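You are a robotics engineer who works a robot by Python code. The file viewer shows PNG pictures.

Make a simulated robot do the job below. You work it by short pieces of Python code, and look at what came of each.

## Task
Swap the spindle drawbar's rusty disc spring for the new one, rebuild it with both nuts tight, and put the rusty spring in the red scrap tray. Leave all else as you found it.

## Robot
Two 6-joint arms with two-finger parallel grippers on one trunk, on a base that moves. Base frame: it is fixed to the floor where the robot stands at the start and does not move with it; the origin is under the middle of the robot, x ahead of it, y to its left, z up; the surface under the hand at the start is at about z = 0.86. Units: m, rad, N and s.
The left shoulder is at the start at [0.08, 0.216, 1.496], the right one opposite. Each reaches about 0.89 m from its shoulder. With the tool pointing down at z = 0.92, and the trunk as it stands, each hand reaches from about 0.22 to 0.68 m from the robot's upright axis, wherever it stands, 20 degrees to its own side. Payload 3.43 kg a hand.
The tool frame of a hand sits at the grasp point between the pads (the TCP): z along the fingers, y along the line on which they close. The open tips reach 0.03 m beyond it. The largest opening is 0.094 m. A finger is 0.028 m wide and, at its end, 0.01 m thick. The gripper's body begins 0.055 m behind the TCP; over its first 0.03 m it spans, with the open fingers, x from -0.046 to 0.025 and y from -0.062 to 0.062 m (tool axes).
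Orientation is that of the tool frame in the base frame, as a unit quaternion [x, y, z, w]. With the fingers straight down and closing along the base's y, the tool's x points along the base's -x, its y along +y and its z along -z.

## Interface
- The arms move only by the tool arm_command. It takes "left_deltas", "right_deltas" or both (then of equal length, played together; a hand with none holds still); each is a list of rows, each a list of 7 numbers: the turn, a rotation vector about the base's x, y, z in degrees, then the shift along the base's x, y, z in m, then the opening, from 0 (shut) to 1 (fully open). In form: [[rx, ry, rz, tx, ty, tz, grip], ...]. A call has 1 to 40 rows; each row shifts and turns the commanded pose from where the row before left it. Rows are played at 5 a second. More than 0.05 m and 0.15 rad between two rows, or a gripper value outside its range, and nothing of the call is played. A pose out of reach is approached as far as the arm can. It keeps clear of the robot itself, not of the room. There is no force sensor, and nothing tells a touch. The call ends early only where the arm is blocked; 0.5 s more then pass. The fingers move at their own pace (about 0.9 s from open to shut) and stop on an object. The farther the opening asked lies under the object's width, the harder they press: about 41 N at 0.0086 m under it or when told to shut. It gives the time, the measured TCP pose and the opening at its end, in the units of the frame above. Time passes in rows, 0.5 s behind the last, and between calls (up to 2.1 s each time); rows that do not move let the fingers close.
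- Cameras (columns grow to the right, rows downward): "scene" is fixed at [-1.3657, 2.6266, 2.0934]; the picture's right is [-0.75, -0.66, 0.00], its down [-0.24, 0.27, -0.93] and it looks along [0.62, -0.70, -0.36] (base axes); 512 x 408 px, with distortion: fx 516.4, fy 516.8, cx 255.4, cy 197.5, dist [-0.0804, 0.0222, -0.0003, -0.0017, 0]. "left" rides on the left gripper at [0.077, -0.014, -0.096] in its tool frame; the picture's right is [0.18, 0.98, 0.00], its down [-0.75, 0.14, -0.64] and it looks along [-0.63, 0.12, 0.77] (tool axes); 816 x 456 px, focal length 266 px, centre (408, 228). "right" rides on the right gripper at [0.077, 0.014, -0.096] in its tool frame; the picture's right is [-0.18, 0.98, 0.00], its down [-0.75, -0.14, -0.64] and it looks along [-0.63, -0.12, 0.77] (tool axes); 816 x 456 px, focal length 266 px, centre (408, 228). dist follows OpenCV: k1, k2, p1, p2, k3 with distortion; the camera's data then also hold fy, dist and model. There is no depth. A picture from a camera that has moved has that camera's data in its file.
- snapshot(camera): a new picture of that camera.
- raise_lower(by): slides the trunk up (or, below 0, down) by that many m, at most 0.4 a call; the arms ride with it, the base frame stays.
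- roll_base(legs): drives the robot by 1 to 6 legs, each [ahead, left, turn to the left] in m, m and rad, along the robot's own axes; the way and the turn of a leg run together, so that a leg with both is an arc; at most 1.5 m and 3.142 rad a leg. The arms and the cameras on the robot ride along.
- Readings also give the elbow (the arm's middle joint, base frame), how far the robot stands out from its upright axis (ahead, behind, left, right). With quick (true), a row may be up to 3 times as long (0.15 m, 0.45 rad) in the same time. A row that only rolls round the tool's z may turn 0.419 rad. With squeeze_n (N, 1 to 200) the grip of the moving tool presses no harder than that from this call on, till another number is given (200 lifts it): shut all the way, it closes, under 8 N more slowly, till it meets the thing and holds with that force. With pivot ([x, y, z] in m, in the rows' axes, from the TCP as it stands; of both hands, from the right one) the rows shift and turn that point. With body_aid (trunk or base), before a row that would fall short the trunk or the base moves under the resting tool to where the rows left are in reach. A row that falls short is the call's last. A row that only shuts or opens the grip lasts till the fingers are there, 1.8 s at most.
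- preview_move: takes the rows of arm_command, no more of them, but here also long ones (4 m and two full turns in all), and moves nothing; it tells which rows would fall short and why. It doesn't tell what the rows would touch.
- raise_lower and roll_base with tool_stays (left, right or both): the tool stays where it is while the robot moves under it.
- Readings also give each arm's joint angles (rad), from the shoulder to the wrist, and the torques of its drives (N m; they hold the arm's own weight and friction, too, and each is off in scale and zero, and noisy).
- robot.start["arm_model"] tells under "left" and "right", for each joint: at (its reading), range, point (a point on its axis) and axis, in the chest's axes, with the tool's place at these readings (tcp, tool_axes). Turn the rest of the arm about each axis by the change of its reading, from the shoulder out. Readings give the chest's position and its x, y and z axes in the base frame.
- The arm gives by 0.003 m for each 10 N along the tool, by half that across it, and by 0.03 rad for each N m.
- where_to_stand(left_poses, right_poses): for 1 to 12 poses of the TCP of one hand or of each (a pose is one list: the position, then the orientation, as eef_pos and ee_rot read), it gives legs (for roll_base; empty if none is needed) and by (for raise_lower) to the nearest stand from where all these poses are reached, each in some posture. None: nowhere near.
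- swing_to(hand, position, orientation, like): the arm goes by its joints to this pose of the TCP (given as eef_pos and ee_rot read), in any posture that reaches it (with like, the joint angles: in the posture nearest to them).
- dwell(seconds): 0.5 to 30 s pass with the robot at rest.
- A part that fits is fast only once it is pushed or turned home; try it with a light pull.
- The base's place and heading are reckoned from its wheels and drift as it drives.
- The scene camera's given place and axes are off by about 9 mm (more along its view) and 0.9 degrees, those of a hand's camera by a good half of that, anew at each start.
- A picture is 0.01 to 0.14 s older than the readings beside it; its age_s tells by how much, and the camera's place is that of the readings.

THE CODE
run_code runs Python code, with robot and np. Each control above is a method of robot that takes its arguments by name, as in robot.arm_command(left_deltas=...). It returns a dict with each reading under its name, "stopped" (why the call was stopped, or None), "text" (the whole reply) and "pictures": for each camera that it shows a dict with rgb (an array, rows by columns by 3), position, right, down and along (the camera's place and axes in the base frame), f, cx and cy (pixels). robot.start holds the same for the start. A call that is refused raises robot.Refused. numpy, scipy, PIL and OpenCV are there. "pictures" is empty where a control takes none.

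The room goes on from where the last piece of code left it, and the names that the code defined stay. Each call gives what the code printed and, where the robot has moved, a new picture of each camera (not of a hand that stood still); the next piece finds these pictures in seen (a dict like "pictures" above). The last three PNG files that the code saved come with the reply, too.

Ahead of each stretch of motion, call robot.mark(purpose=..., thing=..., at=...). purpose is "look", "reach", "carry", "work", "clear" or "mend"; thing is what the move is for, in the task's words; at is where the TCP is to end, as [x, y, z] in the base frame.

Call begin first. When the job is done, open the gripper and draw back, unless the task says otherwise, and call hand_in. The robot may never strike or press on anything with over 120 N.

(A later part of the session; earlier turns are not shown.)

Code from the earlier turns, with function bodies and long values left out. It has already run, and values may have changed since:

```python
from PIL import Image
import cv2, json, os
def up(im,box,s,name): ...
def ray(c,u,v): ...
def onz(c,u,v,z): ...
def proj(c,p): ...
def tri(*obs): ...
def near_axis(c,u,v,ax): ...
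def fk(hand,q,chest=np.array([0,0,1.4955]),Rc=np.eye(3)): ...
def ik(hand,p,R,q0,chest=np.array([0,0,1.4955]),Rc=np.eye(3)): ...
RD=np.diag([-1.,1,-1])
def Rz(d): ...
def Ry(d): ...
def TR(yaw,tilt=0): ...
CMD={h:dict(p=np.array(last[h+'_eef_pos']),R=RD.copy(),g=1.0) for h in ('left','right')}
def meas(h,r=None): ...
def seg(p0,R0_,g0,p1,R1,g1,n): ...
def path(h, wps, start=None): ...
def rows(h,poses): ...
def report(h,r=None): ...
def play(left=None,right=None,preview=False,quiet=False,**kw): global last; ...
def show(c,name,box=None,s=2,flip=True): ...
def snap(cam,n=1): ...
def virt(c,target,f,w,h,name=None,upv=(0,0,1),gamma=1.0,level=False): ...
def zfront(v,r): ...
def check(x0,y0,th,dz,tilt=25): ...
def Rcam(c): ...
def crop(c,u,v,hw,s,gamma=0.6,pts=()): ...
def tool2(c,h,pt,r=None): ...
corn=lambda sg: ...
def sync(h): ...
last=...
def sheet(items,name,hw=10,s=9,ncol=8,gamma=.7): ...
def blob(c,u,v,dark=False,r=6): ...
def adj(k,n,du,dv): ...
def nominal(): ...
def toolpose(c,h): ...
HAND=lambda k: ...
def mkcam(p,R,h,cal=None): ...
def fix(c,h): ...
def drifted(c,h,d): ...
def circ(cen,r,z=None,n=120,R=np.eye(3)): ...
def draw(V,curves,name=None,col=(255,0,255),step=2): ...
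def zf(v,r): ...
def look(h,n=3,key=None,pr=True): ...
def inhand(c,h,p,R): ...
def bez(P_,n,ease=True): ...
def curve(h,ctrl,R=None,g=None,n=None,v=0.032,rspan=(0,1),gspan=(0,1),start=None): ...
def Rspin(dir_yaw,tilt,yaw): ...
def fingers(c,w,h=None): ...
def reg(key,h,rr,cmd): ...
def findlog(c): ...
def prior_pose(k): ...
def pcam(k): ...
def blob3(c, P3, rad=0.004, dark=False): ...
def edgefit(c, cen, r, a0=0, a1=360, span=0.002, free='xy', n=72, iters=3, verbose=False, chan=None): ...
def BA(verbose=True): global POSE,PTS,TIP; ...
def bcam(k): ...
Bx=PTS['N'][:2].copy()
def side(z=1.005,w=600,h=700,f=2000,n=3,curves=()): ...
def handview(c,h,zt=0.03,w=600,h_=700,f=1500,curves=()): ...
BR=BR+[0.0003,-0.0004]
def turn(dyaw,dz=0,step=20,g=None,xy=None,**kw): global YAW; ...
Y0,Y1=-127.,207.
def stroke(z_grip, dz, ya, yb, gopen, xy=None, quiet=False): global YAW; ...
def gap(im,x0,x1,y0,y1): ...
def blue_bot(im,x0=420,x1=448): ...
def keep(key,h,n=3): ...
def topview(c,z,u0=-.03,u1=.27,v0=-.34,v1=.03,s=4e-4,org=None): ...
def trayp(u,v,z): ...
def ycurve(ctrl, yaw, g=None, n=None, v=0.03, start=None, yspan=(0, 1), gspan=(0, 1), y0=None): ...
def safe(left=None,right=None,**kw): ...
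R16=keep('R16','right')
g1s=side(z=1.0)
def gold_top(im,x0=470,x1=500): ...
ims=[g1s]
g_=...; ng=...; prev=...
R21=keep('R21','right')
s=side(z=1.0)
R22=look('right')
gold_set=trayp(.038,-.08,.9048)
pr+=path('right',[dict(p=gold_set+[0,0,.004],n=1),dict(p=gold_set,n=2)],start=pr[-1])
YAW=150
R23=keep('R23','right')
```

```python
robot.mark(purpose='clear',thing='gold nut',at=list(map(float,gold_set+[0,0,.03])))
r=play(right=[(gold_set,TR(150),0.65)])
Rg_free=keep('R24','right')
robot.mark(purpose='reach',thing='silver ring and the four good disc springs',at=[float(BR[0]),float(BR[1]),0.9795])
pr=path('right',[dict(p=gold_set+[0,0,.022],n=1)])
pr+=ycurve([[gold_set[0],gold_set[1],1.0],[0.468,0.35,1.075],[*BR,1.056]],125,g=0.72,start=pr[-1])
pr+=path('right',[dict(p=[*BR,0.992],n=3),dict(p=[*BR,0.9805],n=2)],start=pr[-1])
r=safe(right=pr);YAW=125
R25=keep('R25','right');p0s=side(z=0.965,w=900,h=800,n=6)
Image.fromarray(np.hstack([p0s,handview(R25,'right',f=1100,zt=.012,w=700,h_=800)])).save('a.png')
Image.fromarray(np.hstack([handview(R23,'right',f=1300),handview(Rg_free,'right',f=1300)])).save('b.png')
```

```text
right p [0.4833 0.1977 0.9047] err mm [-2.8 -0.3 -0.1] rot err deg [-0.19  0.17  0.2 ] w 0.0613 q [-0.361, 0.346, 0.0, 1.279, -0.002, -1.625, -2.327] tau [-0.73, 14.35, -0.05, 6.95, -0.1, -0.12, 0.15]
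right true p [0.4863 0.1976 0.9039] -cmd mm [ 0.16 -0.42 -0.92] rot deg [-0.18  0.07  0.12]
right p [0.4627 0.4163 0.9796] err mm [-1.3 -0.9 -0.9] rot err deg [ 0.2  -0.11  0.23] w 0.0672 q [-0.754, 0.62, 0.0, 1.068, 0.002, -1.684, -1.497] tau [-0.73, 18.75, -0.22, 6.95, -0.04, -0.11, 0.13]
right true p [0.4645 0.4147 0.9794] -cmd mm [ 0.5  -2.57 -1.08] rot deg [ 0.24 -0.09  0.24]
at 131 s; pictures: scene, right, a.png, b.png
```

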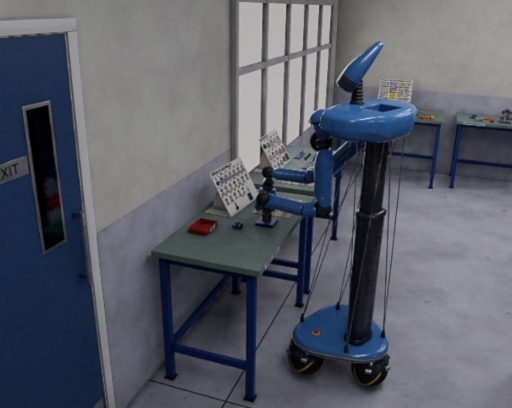

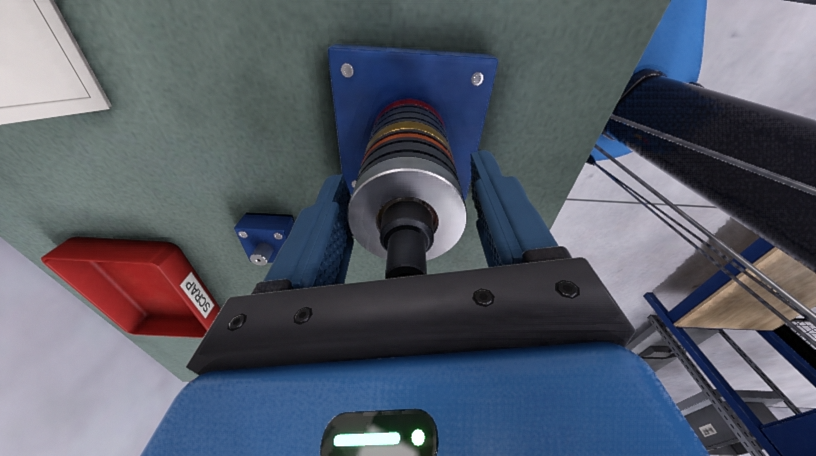

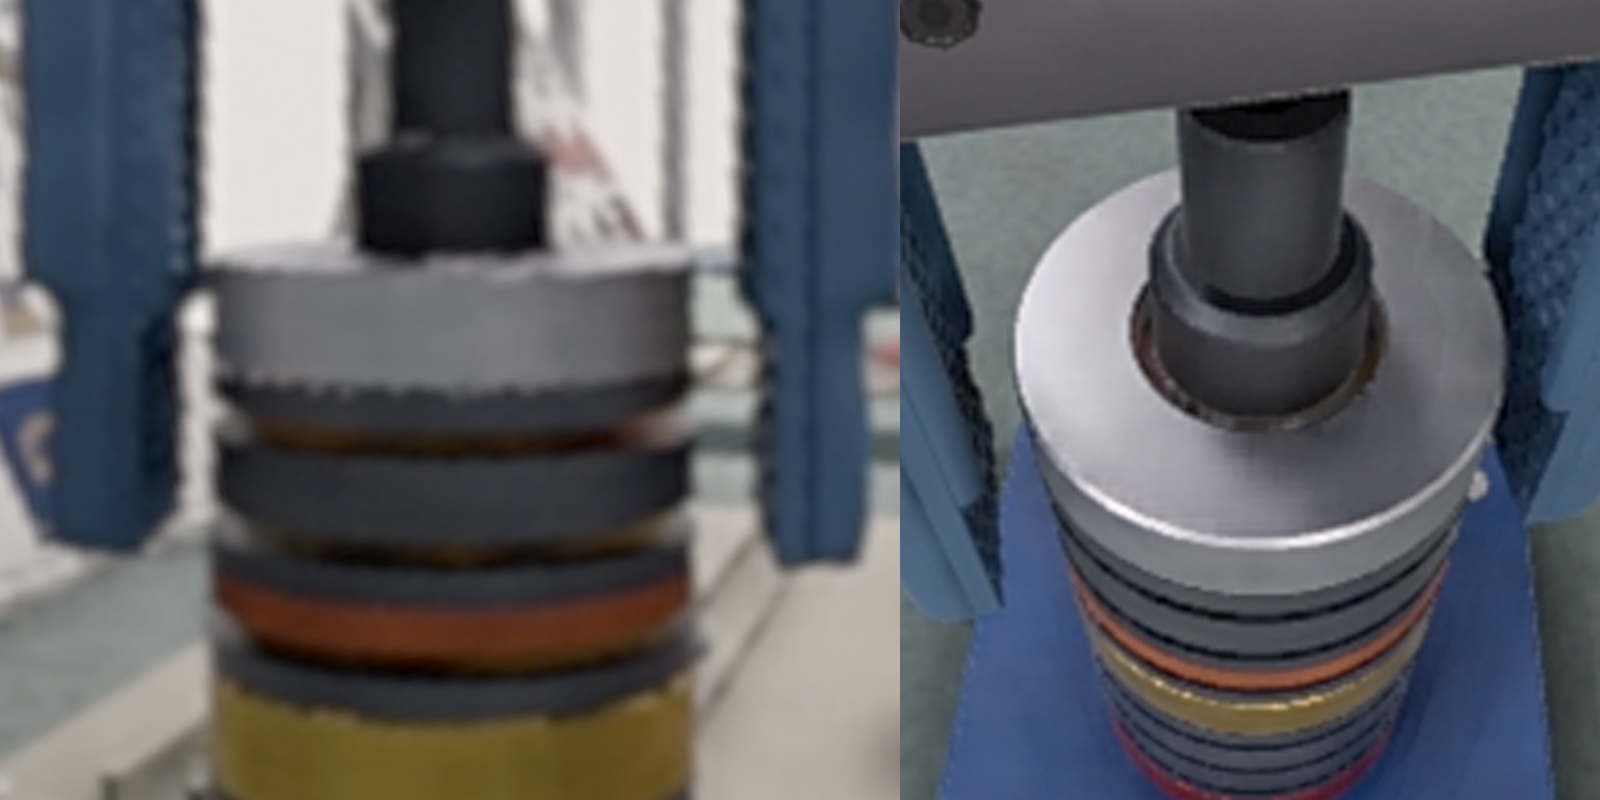

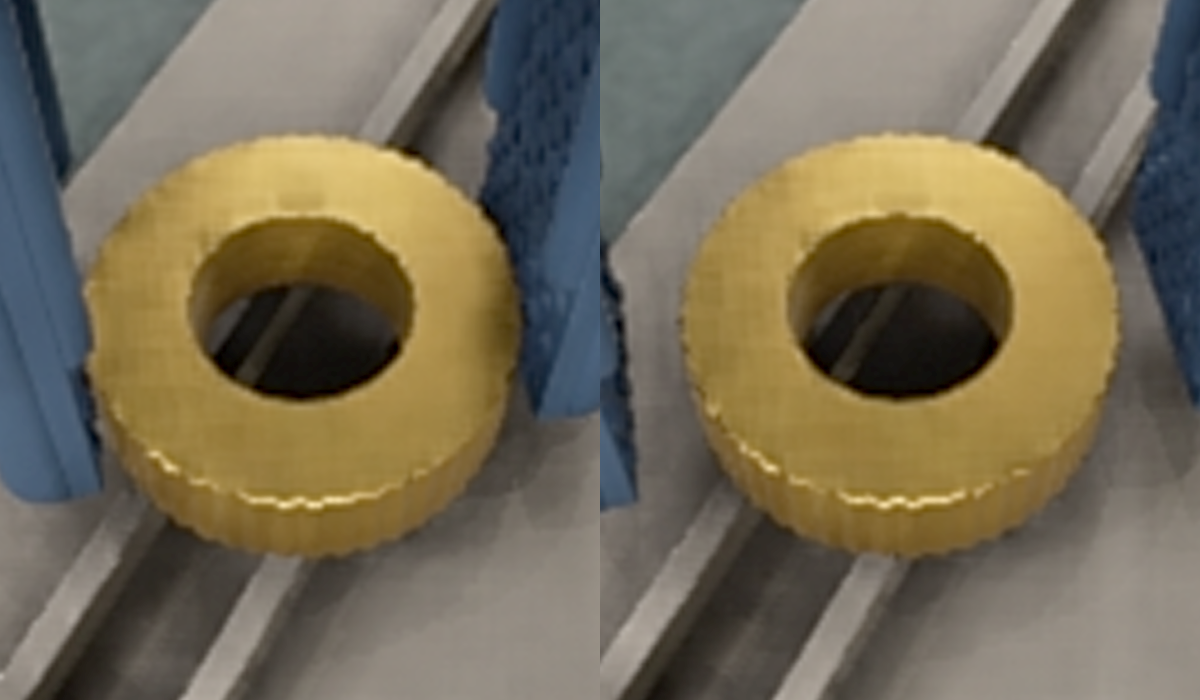

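```python
def planeview(c,h,xt,ylim=(-.05,.05),zlim=(-.045,.04),s=1e-4,w=None):
    o=mkcam(np.zeros(3),np.eye(3),h);Y,Z=np.meshgrid(np.arange(*ylim,s),np.arange(*zlim,s))
    uv=proj(o,np.stack([xt+0*Y,Y,Z],-1)).astype(np.float32);im=cv2.remap(c['rgb'],uv[...,0],uv[...,1],cv2.INTER_CUBIC);im=(255*(im/255.)**.55).astype(np.uint8)
    if w:
        for sy in (1,-1):
            x=int((sy*w/2-ylim[0])/s);im[::8,x]=(255,0,255)
    for z in (0,.03): im[int((z-zlim[0])/s),::8]=(255,255,0)
    return im
Image.fromarray(np.hstack([planeview(R16,'right',.0135,(-.04,.04),w=.0328),planeview(R16,'right',-.0135,(-.04,.04),w=.0328)])).save('a.png')
c=snap('left',6);o=bcam('L13');o['rgb']=c['rgb'];pc=pcam('R25');w=last['right_width']
cv=[pc['tp']+np.array([[x,sy*w/2,z] for z in np.linspace(-.04,.03,60)])@pc['tR'].T for x in (.0135,-.0135) for sy in (1,-1)]
draw(virt(o,[*Bx,.98],2400,1300,1000,gamma=.55,level=True),cv+[circ(Bx,.0275,.948)],'b.png');
```

```text
at 131 s; pictures: a.png, b.png
```

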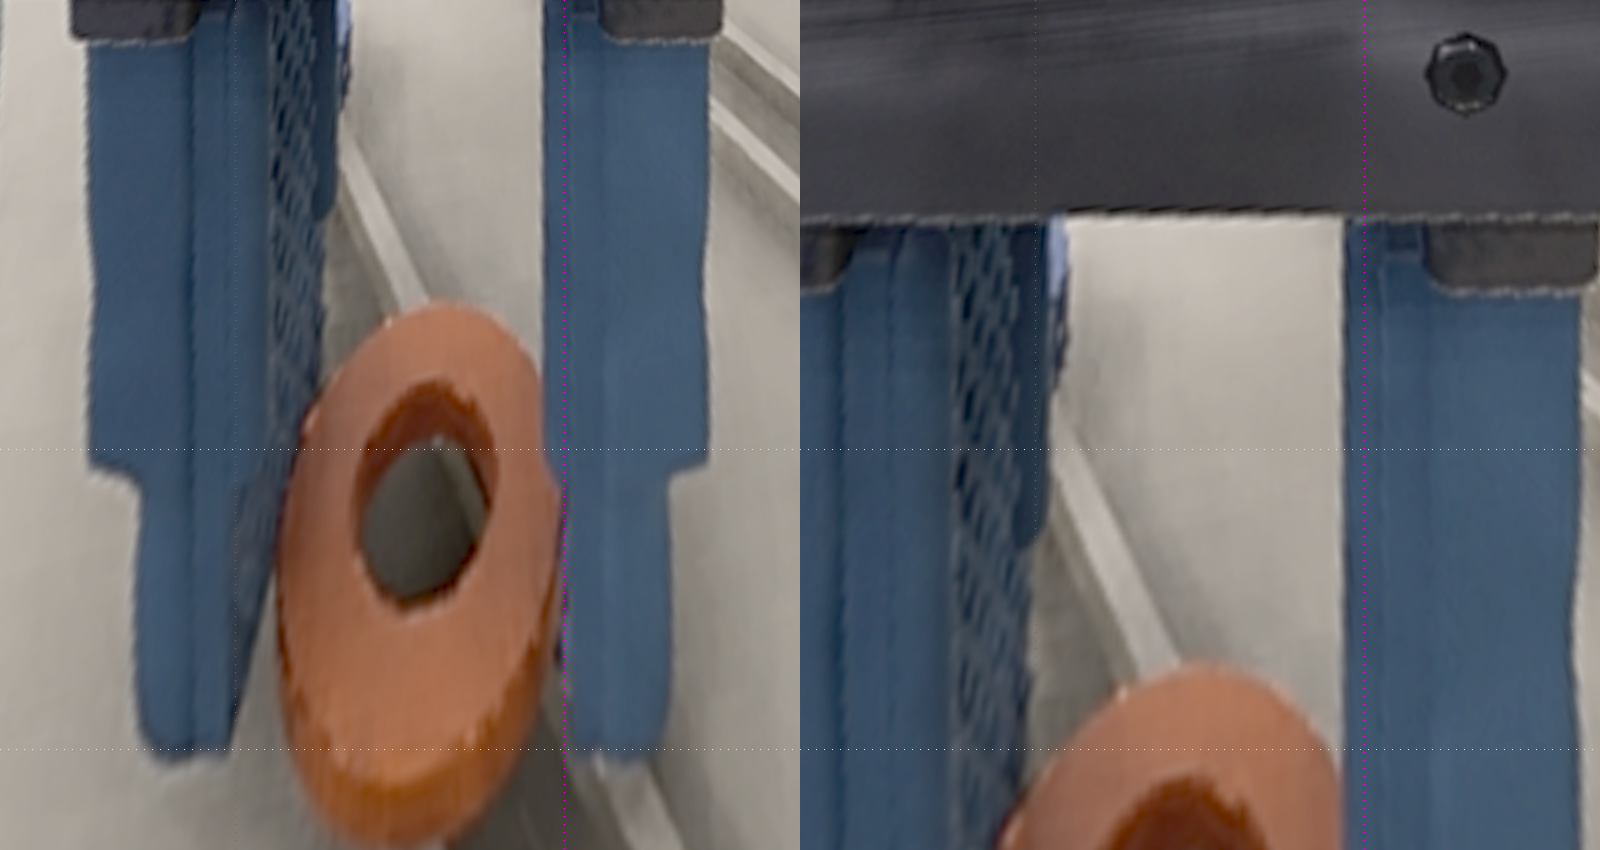

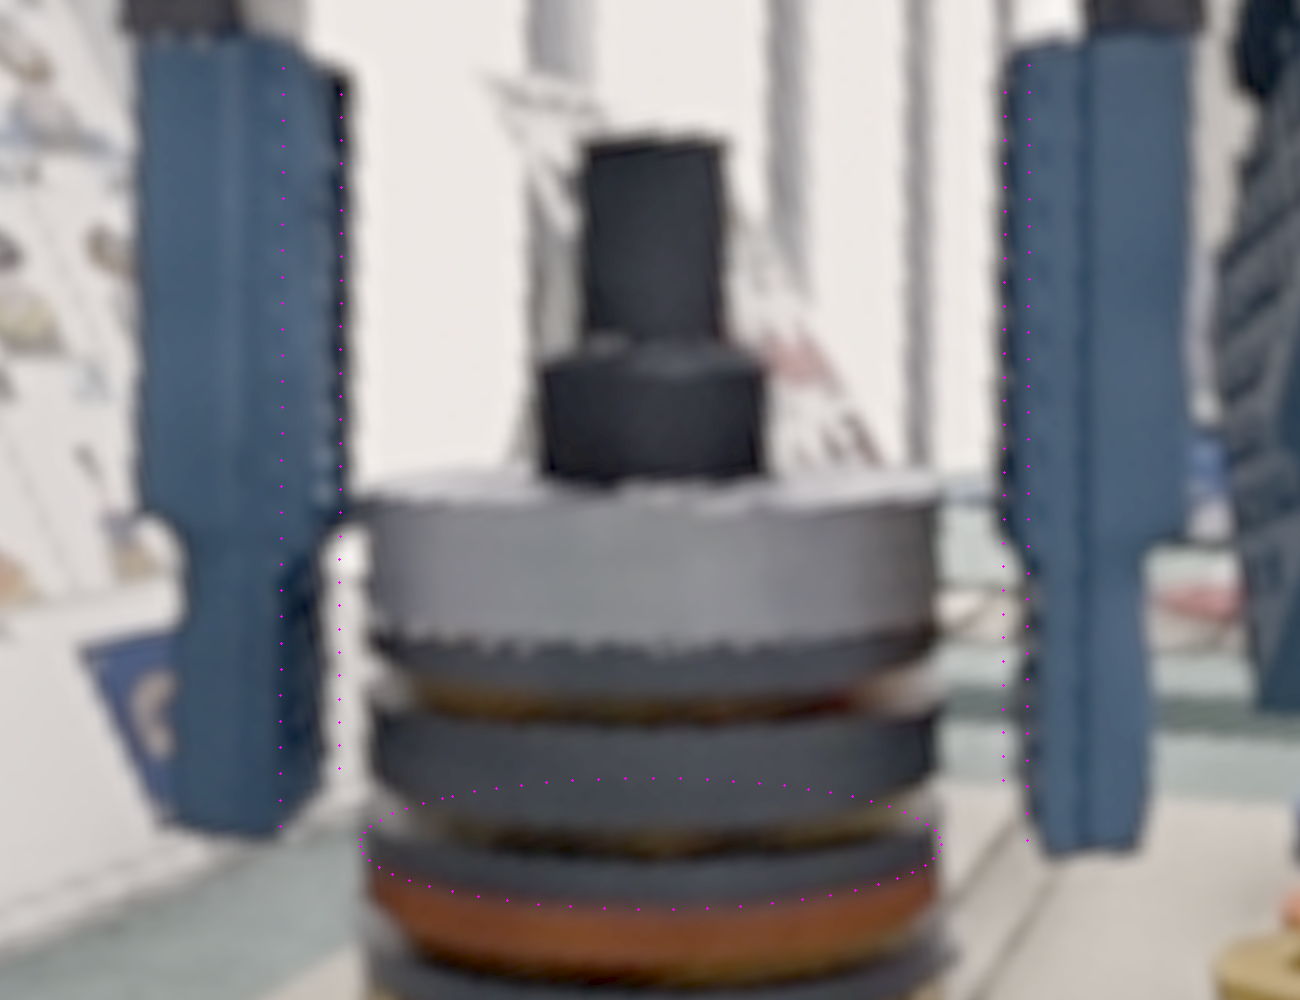

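```python
def hcam(c,h,R=RD):
    o=mkcam(np.zeros(3),R,h);o['rgb']=c['rgb'];return o
cen,rr=edgefit(hcam(R25,'right',TR(125)),[0,0,0.003],.0275,30,140,free='xy',span=.003,verbose=True)
cen,rr=edgefit(hcam(R25,'right',TR(125)),cen,.0275,220,330,free='xy',span=.003,verbose=True)
pack_g=CMD['right']['p']+[0.0008,0.0006,0]
robot.mark(purpose='carry',thing='silver ring and the four good disc springs, off the rod',at=[0.58,0.04,0.94])
r=play(right=[(pack_g,TR(125),0.72),(pack_g,TR(125),0.64),(pack_g,TR(125),0)],squeeze_n=200)
R26=keep('R26','right');p1s=side(z=0.965,w=800,h=700,n=4)
r=play(right=path('right',[dict(p=pack_g+[0,0,.007],n=3)]))
R27=look('right');p2s=side(z=0.965,w=800,h=700,n=4)
Image.fromarray(np.vstack([np.hstack([p1s,p2s]),np.hstack([handview(c,'right',f=1100,zt=.012,w=800,h_=600) for c in (R26,R27)])])).save('a.png')
```

```text
edgefit [ 0.0011 -0.0004  0.003 ] 0.0275 med res 0.19
edgefit [0.0013 0.0004 0.003 ] 0.0275 med res 0.16
right p [0.4636 0.4168 0.9799] err mm [-1.2 -1.  -0.6] rot err deg [0.15 0.05 0.23] w 0.0556 q [-0.754, 0.625, 0.0, 1.059, 0.003, -1.682, -1.497] tau [-0.55, 19.69, 0.03, 7.88, -0.07, -0.01, 0.12]
right true p [0.465  0.416  0.9795] -cmd mm [ 0.22 -1.88 -0.96] rot deg [0.22 0.   0.18]
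right p [0.4642 0.418  0.9869] err mm [-0.6  0.2 -0.6] rot err deg [0.15 0.05 0.23] w 0.0556 q [-0.754, 0.627, 0.0, 1.08, 0.003, -1.705, -1.497] tau [-0.53, 20.04, 0.24, 7.28, 0.0, -0.11, 0.09]
right true p [0.4656 0.4171 0.9875] -cmd mm [ 0.74 -0.79  0.02] rot deg [0.2  0.01 0.15]
at 134 s; pictures: scene, right, a.png
```

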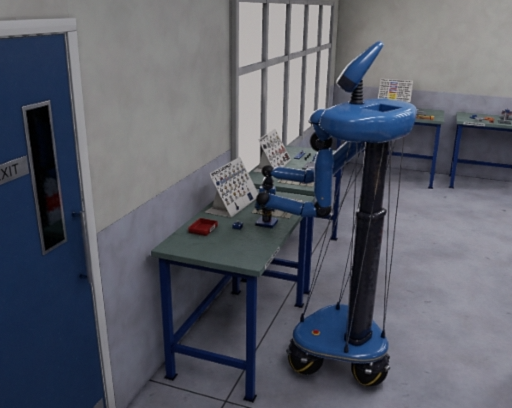

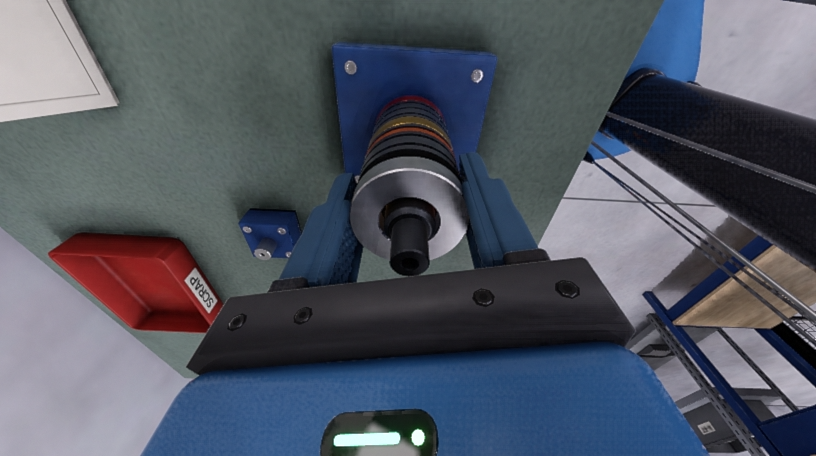

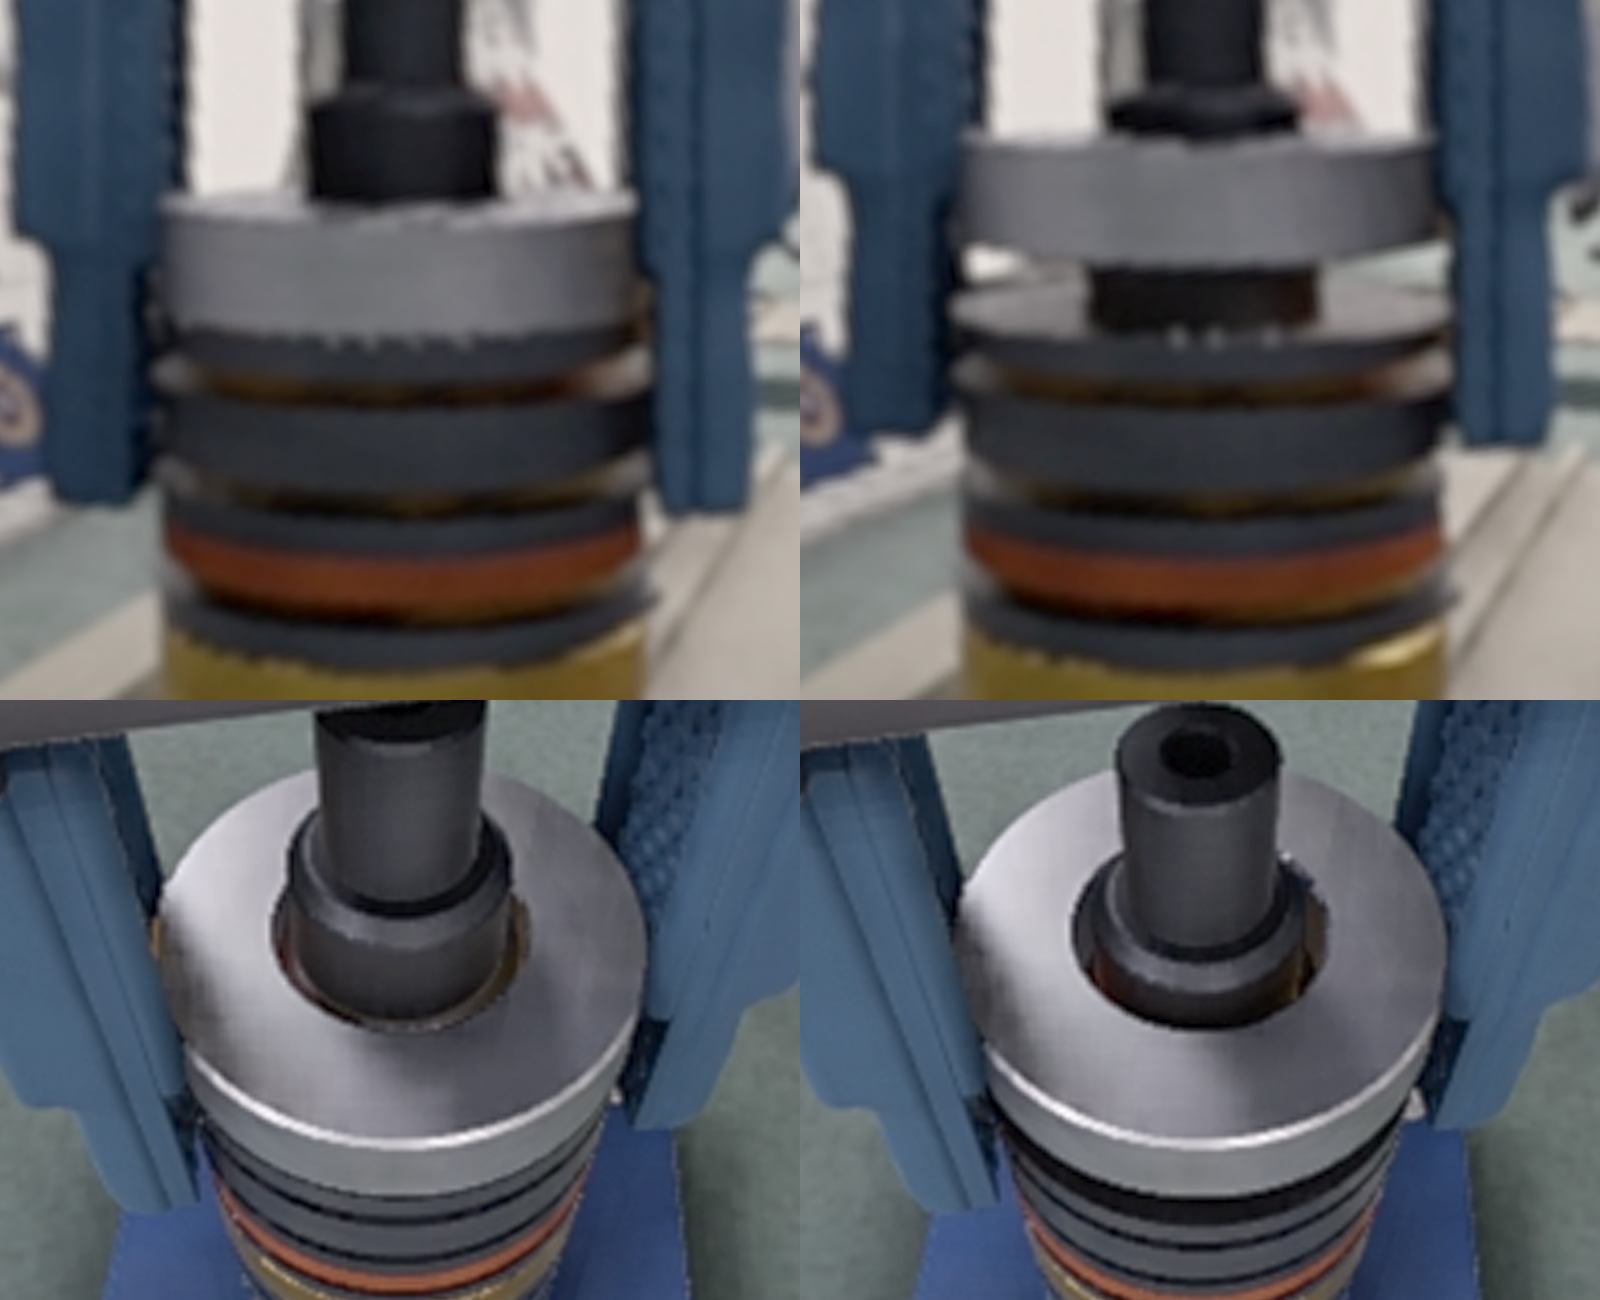

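```python
robot.mark(purpose='mend',thing='silver ring: take it with the fingertips',at=[float(BR[0]),float(BR[1]),1.003])
pr=path('right',[dict(p=pack_g+[0,0,.0003],n=2)])
pr+=[(pack_g+[0,0,.0003],TR(125),0.68)]
silver_g=np.array([*pack_g[:2],1.0038])
pr+=path('right',[dict(p=silver_g,n=2)],start=pr[-1])
pr+=[(silver_g,TR(125),0.68),(silver_g,TR(125),0)]
r=play(right=pr,squeeze_n=30)
R28=keep('R28','right');s=side(z=0.965,w=800,h=700,n=4);silver_ref=dict(p=silver_g.copy(),yaw=125,img=R28,side=s)
Image.fromarray(np.hstack([s,handview(R28,'right',f=1200,w=700)])).save('a.png')
```

```text
right p [0.4634 0.4172 1.0053] err mm [-1.4 -0.6  1.5] rot err deg [0.15 0.05 0.23] w 0.0555 q [-0.754, 0.63, 0.0, 1.126, 0.002, -1.758, -1.496] tau [-0.39, 17.36, 0.37, 6.14, -0.09, 0.15, 0.06]
right true p [0.4648 0.4172 1.0035] -cmd mm [-0.01 -0.67 -0.27] rot deg [ 0.22 -0.04  0.18]
at 137 s; pictures: scene, right, a.png
```

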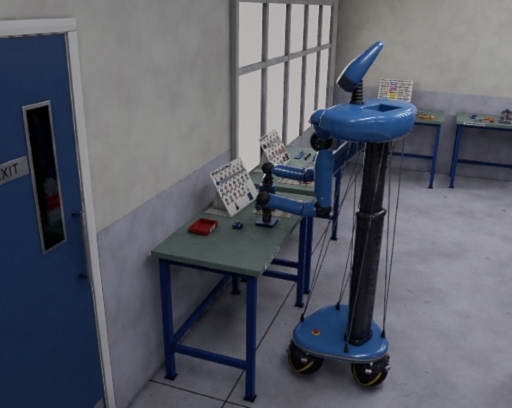

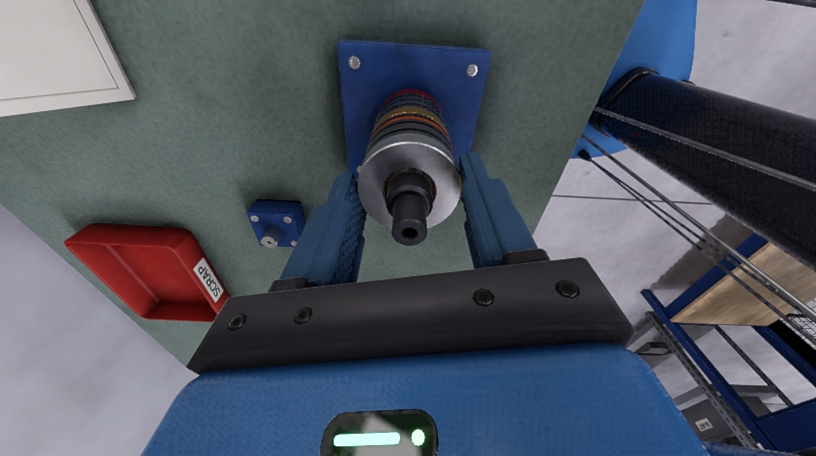

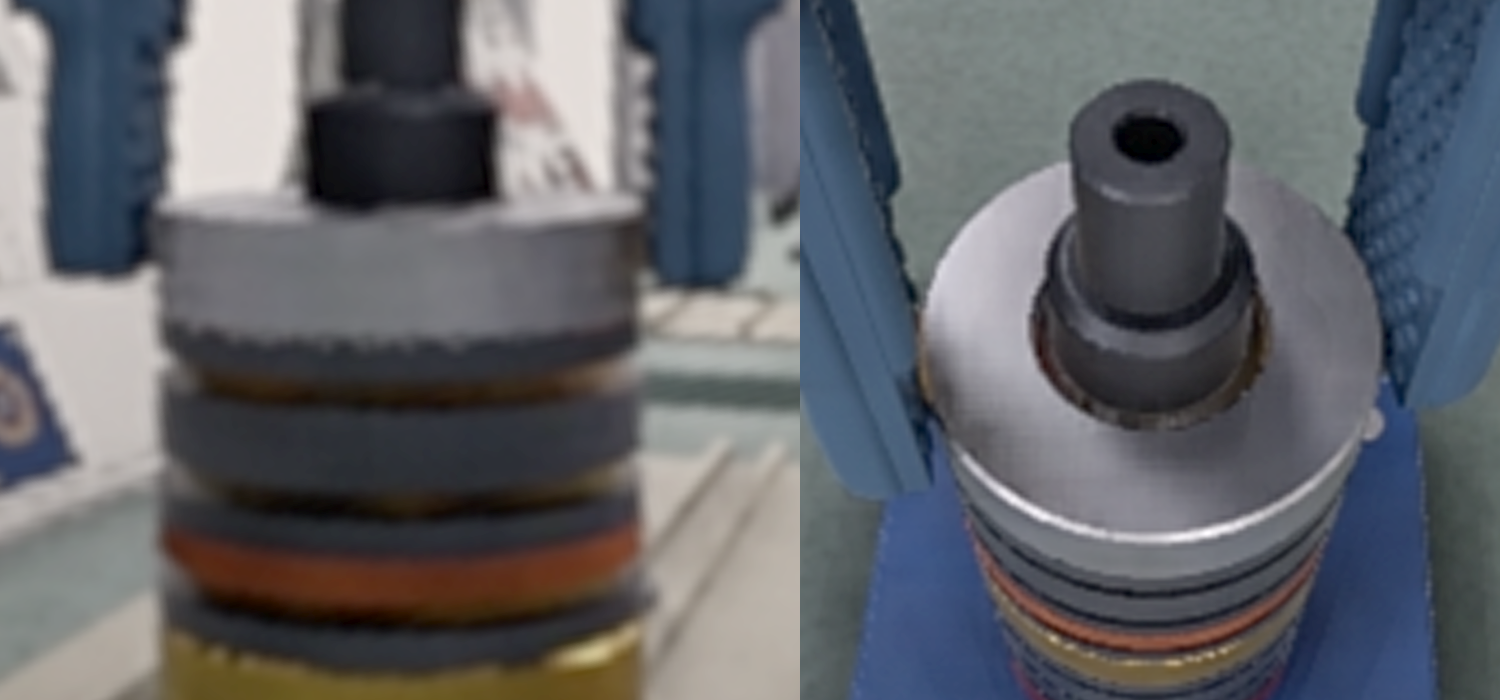

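```python
silver_set=trayp(.118,-.19,.9052);print(silver_set)
robot.mark(purpose='carry',thing='silver ring to the parts tray',at=list(map(float,silver_set)))
pr=path('right',[dict(p=[*pack_g[:2],1.012],n=1),dict(p=[*pack_g[:2],1.058],n=3)])
pr+=ycurve([[0.50,0.34,1.066],[silver_set[0],silver_set[1],1.0],silver_set+[0,0,.012]],125,start=pr[-1])
pr+=path('right',[dict(p=silver_set+[0,0,.004],n=1),dict(p=silver_set,n=2)],start=pr[-1])
r=safe(right=pr)
R29=keep('R29','right')
Image.fromarray(np.hstack([side(z=0.975,w=700,h=900),handview(R29,'right',f=1200,w=700,h_=900)])).save('a.png')
```

```text
[0.6007 0.1248 0.9052]
right p [0.6    0.1243 0.9058] err mm [-0.7 -0.5  0.6] rot err deg [0.15 0.05 0.23] w 0.0555 q [-0.178, 0.74, 0.0, 0.614, 0.003, -1.354, -2.073] tau [-0.23, 19.54, -0.02, 6.03, 0.02, 0.03, 0.06]
right true p [0.5999 0.1234 0.9062] -cmd mm [-0.9  -1.37  0.97] rot deg [ 0.26 -0.05  0.24]
at 141 s; pictures: scene, right, a.png
```

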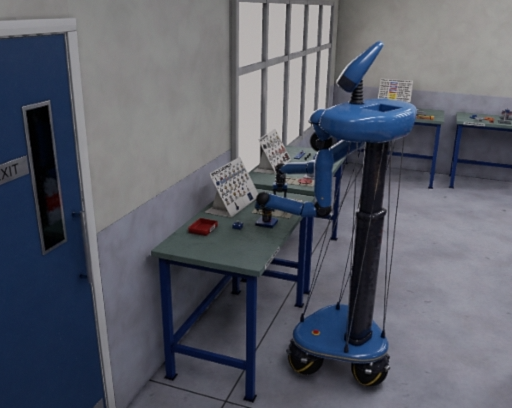

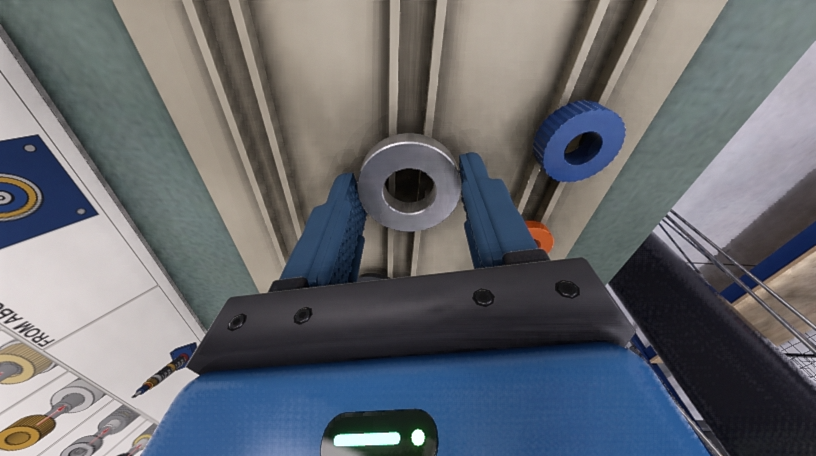

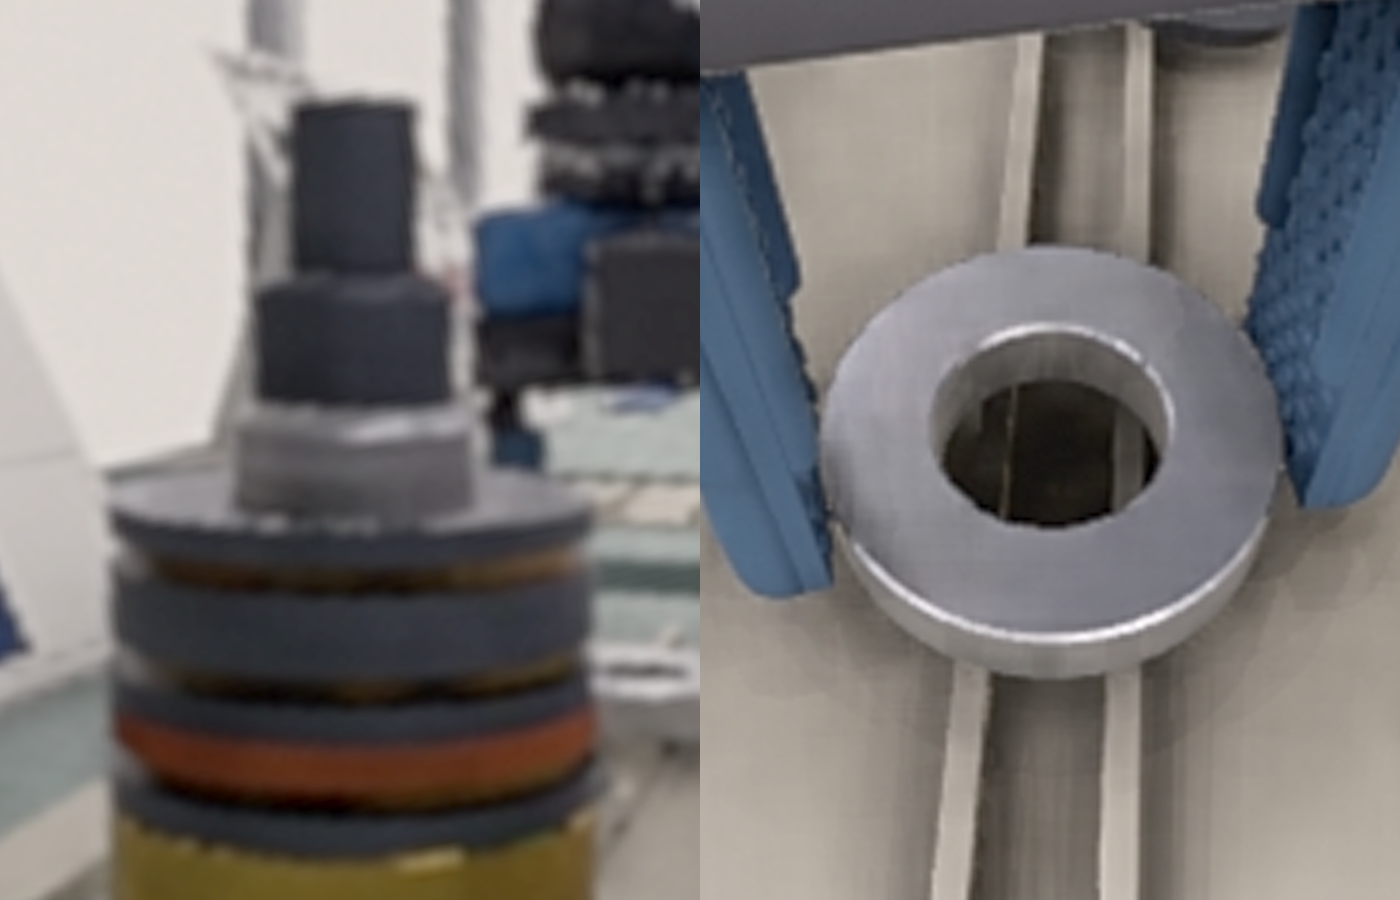

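```python
robot.mark(purpose='clear',thing='silver ring',at=list(map(float,silver_set+[0,0,.03])))
r=play(right=[(silver_set,TR(125),0.72)])
Rs_free=keep('R30','right')
robot.mark(purpose='reach',thing='the four good disc springs',at=list(map(float,pack_g)))
pr=path('right',[dict(p=silver_set+[0,0,.022],n=1)])
pr+=ycurve([[silver_set[0],silver_set[1],1.0],[0.50,0.34,1.075],[*pack_g[:2],1.056]],125,start=pr[-1])
pr+=path('right',[dict(p=pack_g+[0,0,.012],n=3),dict(p=pack_g,n=2)],start=pr[-1])
r=safe(right=pr)
R31=keep('R31','right');s=side(z=0.965,w=900,h=700,n=6)
Image.fromarray(np.vstack([np.hstack([s,handview(R31,'right',f=1100,zt=.02,w=700)]),np.hstack([p0s[50:750],handview(Rs_free,'right',f=1200,w=700)])])).save('a.png')
cen,rr=edgefit(hcam(R31,'right',TR(125)),[0,0,-0.009],.0275,40,320,free='xyr',span=.003,verbose=True)
```

```text
right p [0.6001 0.1244 0.9031] err mm [-0.6 -0.4 -2.1] rot err deg [ 0.26 -0.    0.23] w 0.0678 q [-0.178, 0.744, 0.0, 0.602, 0.003, -1.346, -2.073] tau [-0.57, 18.65, -0.14, 6.96, -0.07, -0.19, 0.09]
right true p [0.6019 0.1238 0.9041] -cmd mm [ 1.15 -0.97 -1.1 ] rot deg [0.1  0.01 0.28]
right p [0.464  0.4172 0.9791] err mm [-0.8 -0.6 -1.4] rot err deg [0.15 0.05 0.23] w 0.0678 q [-0.754, 0.63, 0.0, 1.051, 0.003, -1.679, -1.496] tau [-0.62, 18.28, 0.0, 7.21, -0.09, -0.14, 0.09]
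right true p [0.4663 0.4181 0.9791] -cmd mm [ 1.51  0.28 -1.36] rot deg [0.11 0.06 0.11]
edgefit [ 0.     -0.0017 -0.009 ] 0.0275 med res 0.08
at 146 s; pictures: scene, right, a.png
```

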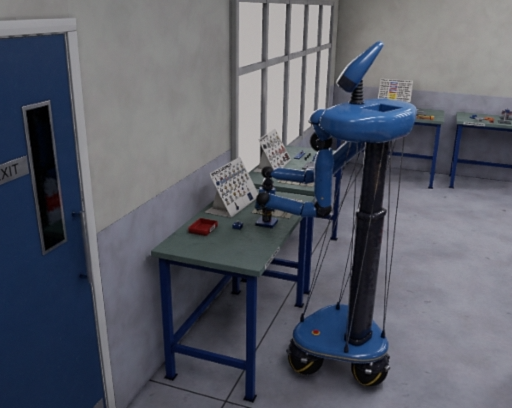

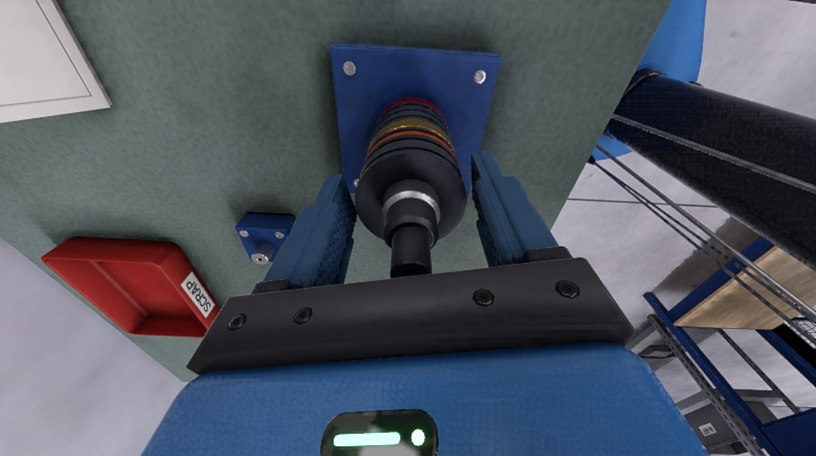

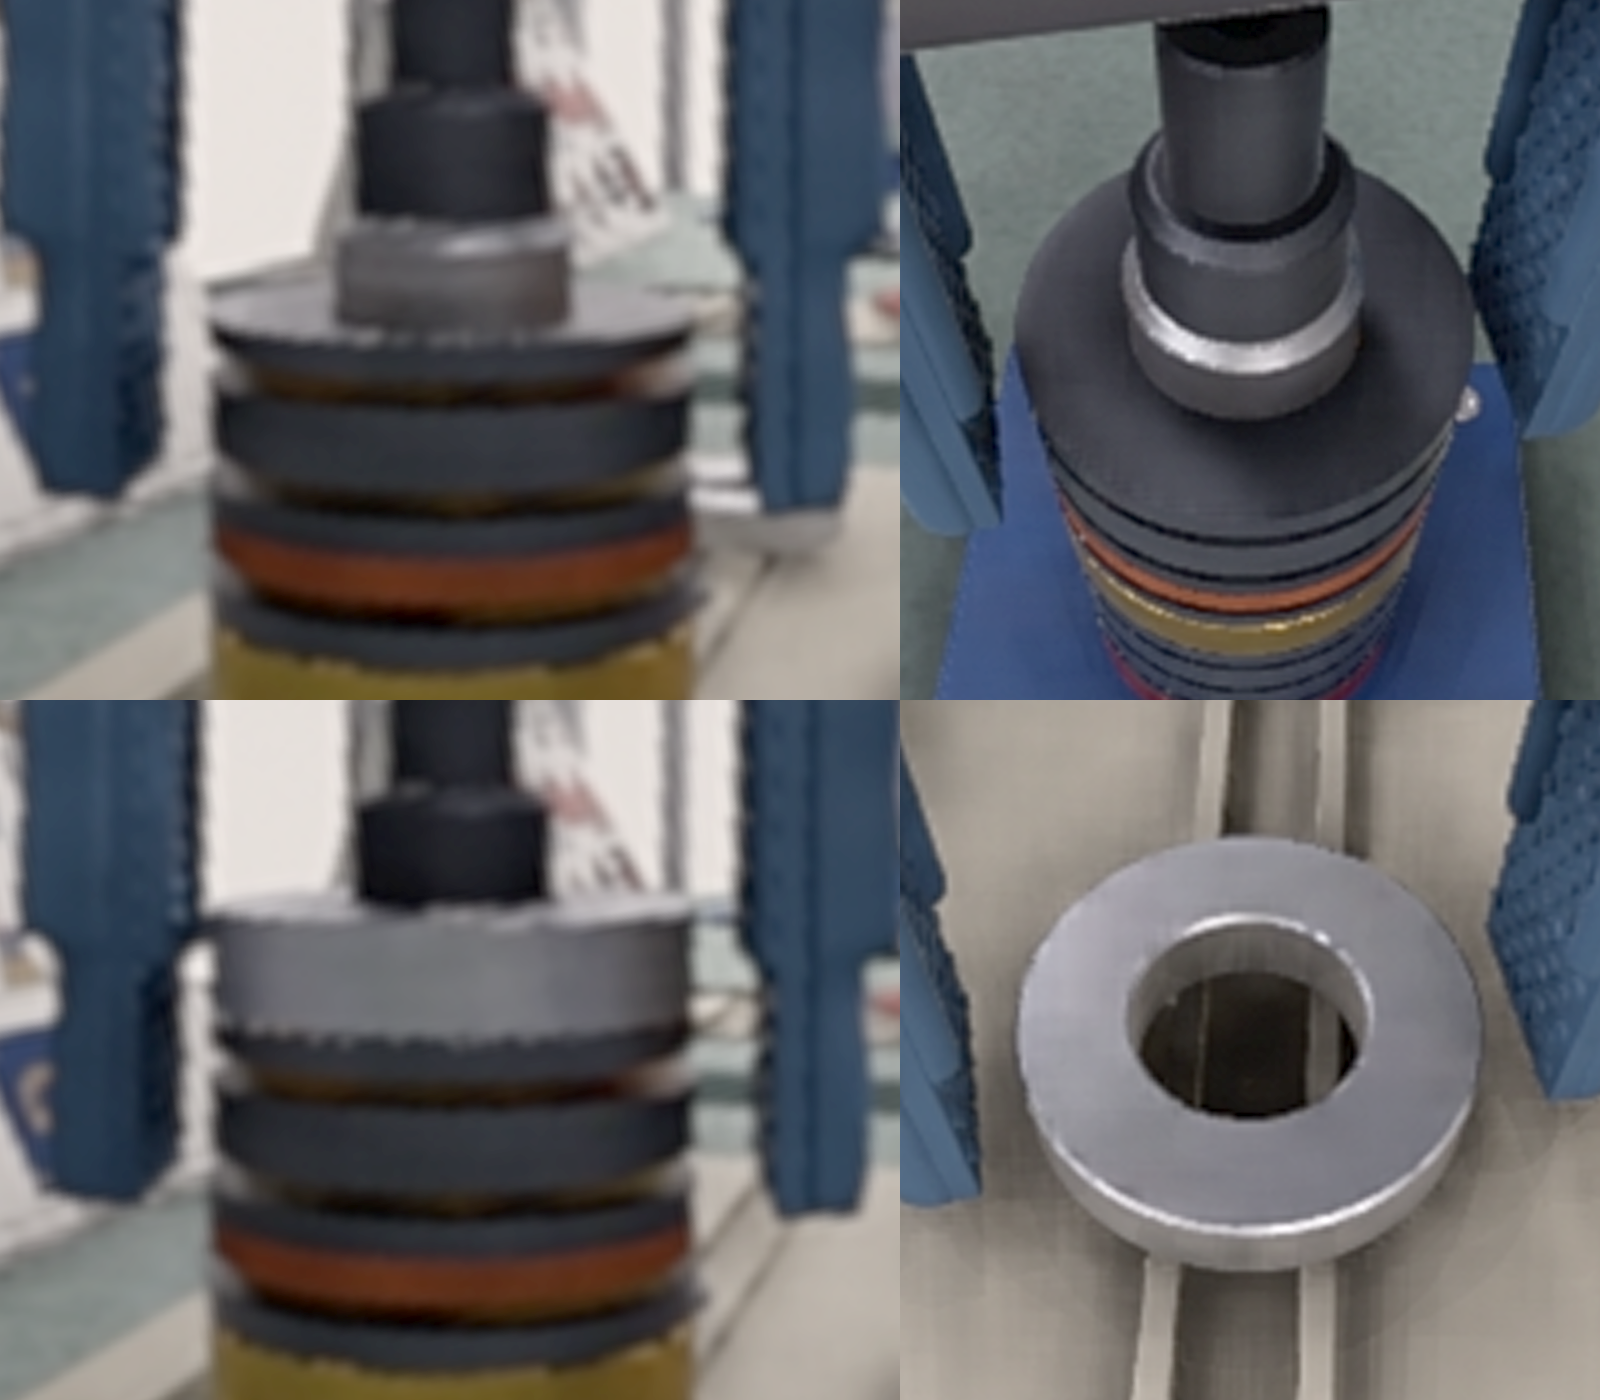

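```python
pack_g=pack_g+[0.0001,-0.0009,-0.0013]
r=play(right=[(pack_g,TR(125),0.68),(pack_g,TR(125),0.68),(pack_g,TR(125),0)],squeeze_n=200)
R32=keep('R32','right');p3s=side(z=0.965,w=800,h=700,n=4)
robot.mark(purpose='carry',thing='the four good disc springs, off the rod',at=[0.55,0.02,0.94])
r=play(right=path('right',[dict(p=pack_g+[0,0,.007],n=3)]))
R33=keep('R33','right');p4s=side(z=0.965,w=800,h=700,n=4)
Image.fromarray(np.vstack([np.hstack([p3s,p4s]),np.hstack([handview(c,'right',f=1100,zt=.018,w=800,h_=600) for c in (R32,R33)])])).save('a.png')
```

```text
right p [0.4643 0.4169 0.9771] err mm [-0.6 -0.  -2.1] rot err deg [0.15 0.05 0.23] w 0.0546 q [-0.752, 0.628, 0.0, 1.049, 0.003, -1.677, -1.497] tau [-0.6, 18.24, -0.1, 6.99, -0.1, -0.09, 0.1]
right true p [0.465  0.4158 0.9781] -cmd mm [ 0.12 -1.18 -1.07] rot deg [0.16 0.1  0.2 ]
right p [0.4636 0.416  0.9845] err mm [-1.3 -0.9 -1.7] rot err deg [0.21 0.15 0.23] w 0.0546 q [-0.752, 0.627, 0.0, 1.07, 0.003, -1.696, -1.497] tau [-0.38, 20.25, 0.09, 8.53, -0.17, -0.06, 0.09]
right true p [0.465  0.4168 0.9837] -cmd mm [ 0.08 -0.17 -2.52] rot deg [0.13 0.08 0.26]
at 149 s; pictures: scene, right, a.png
```

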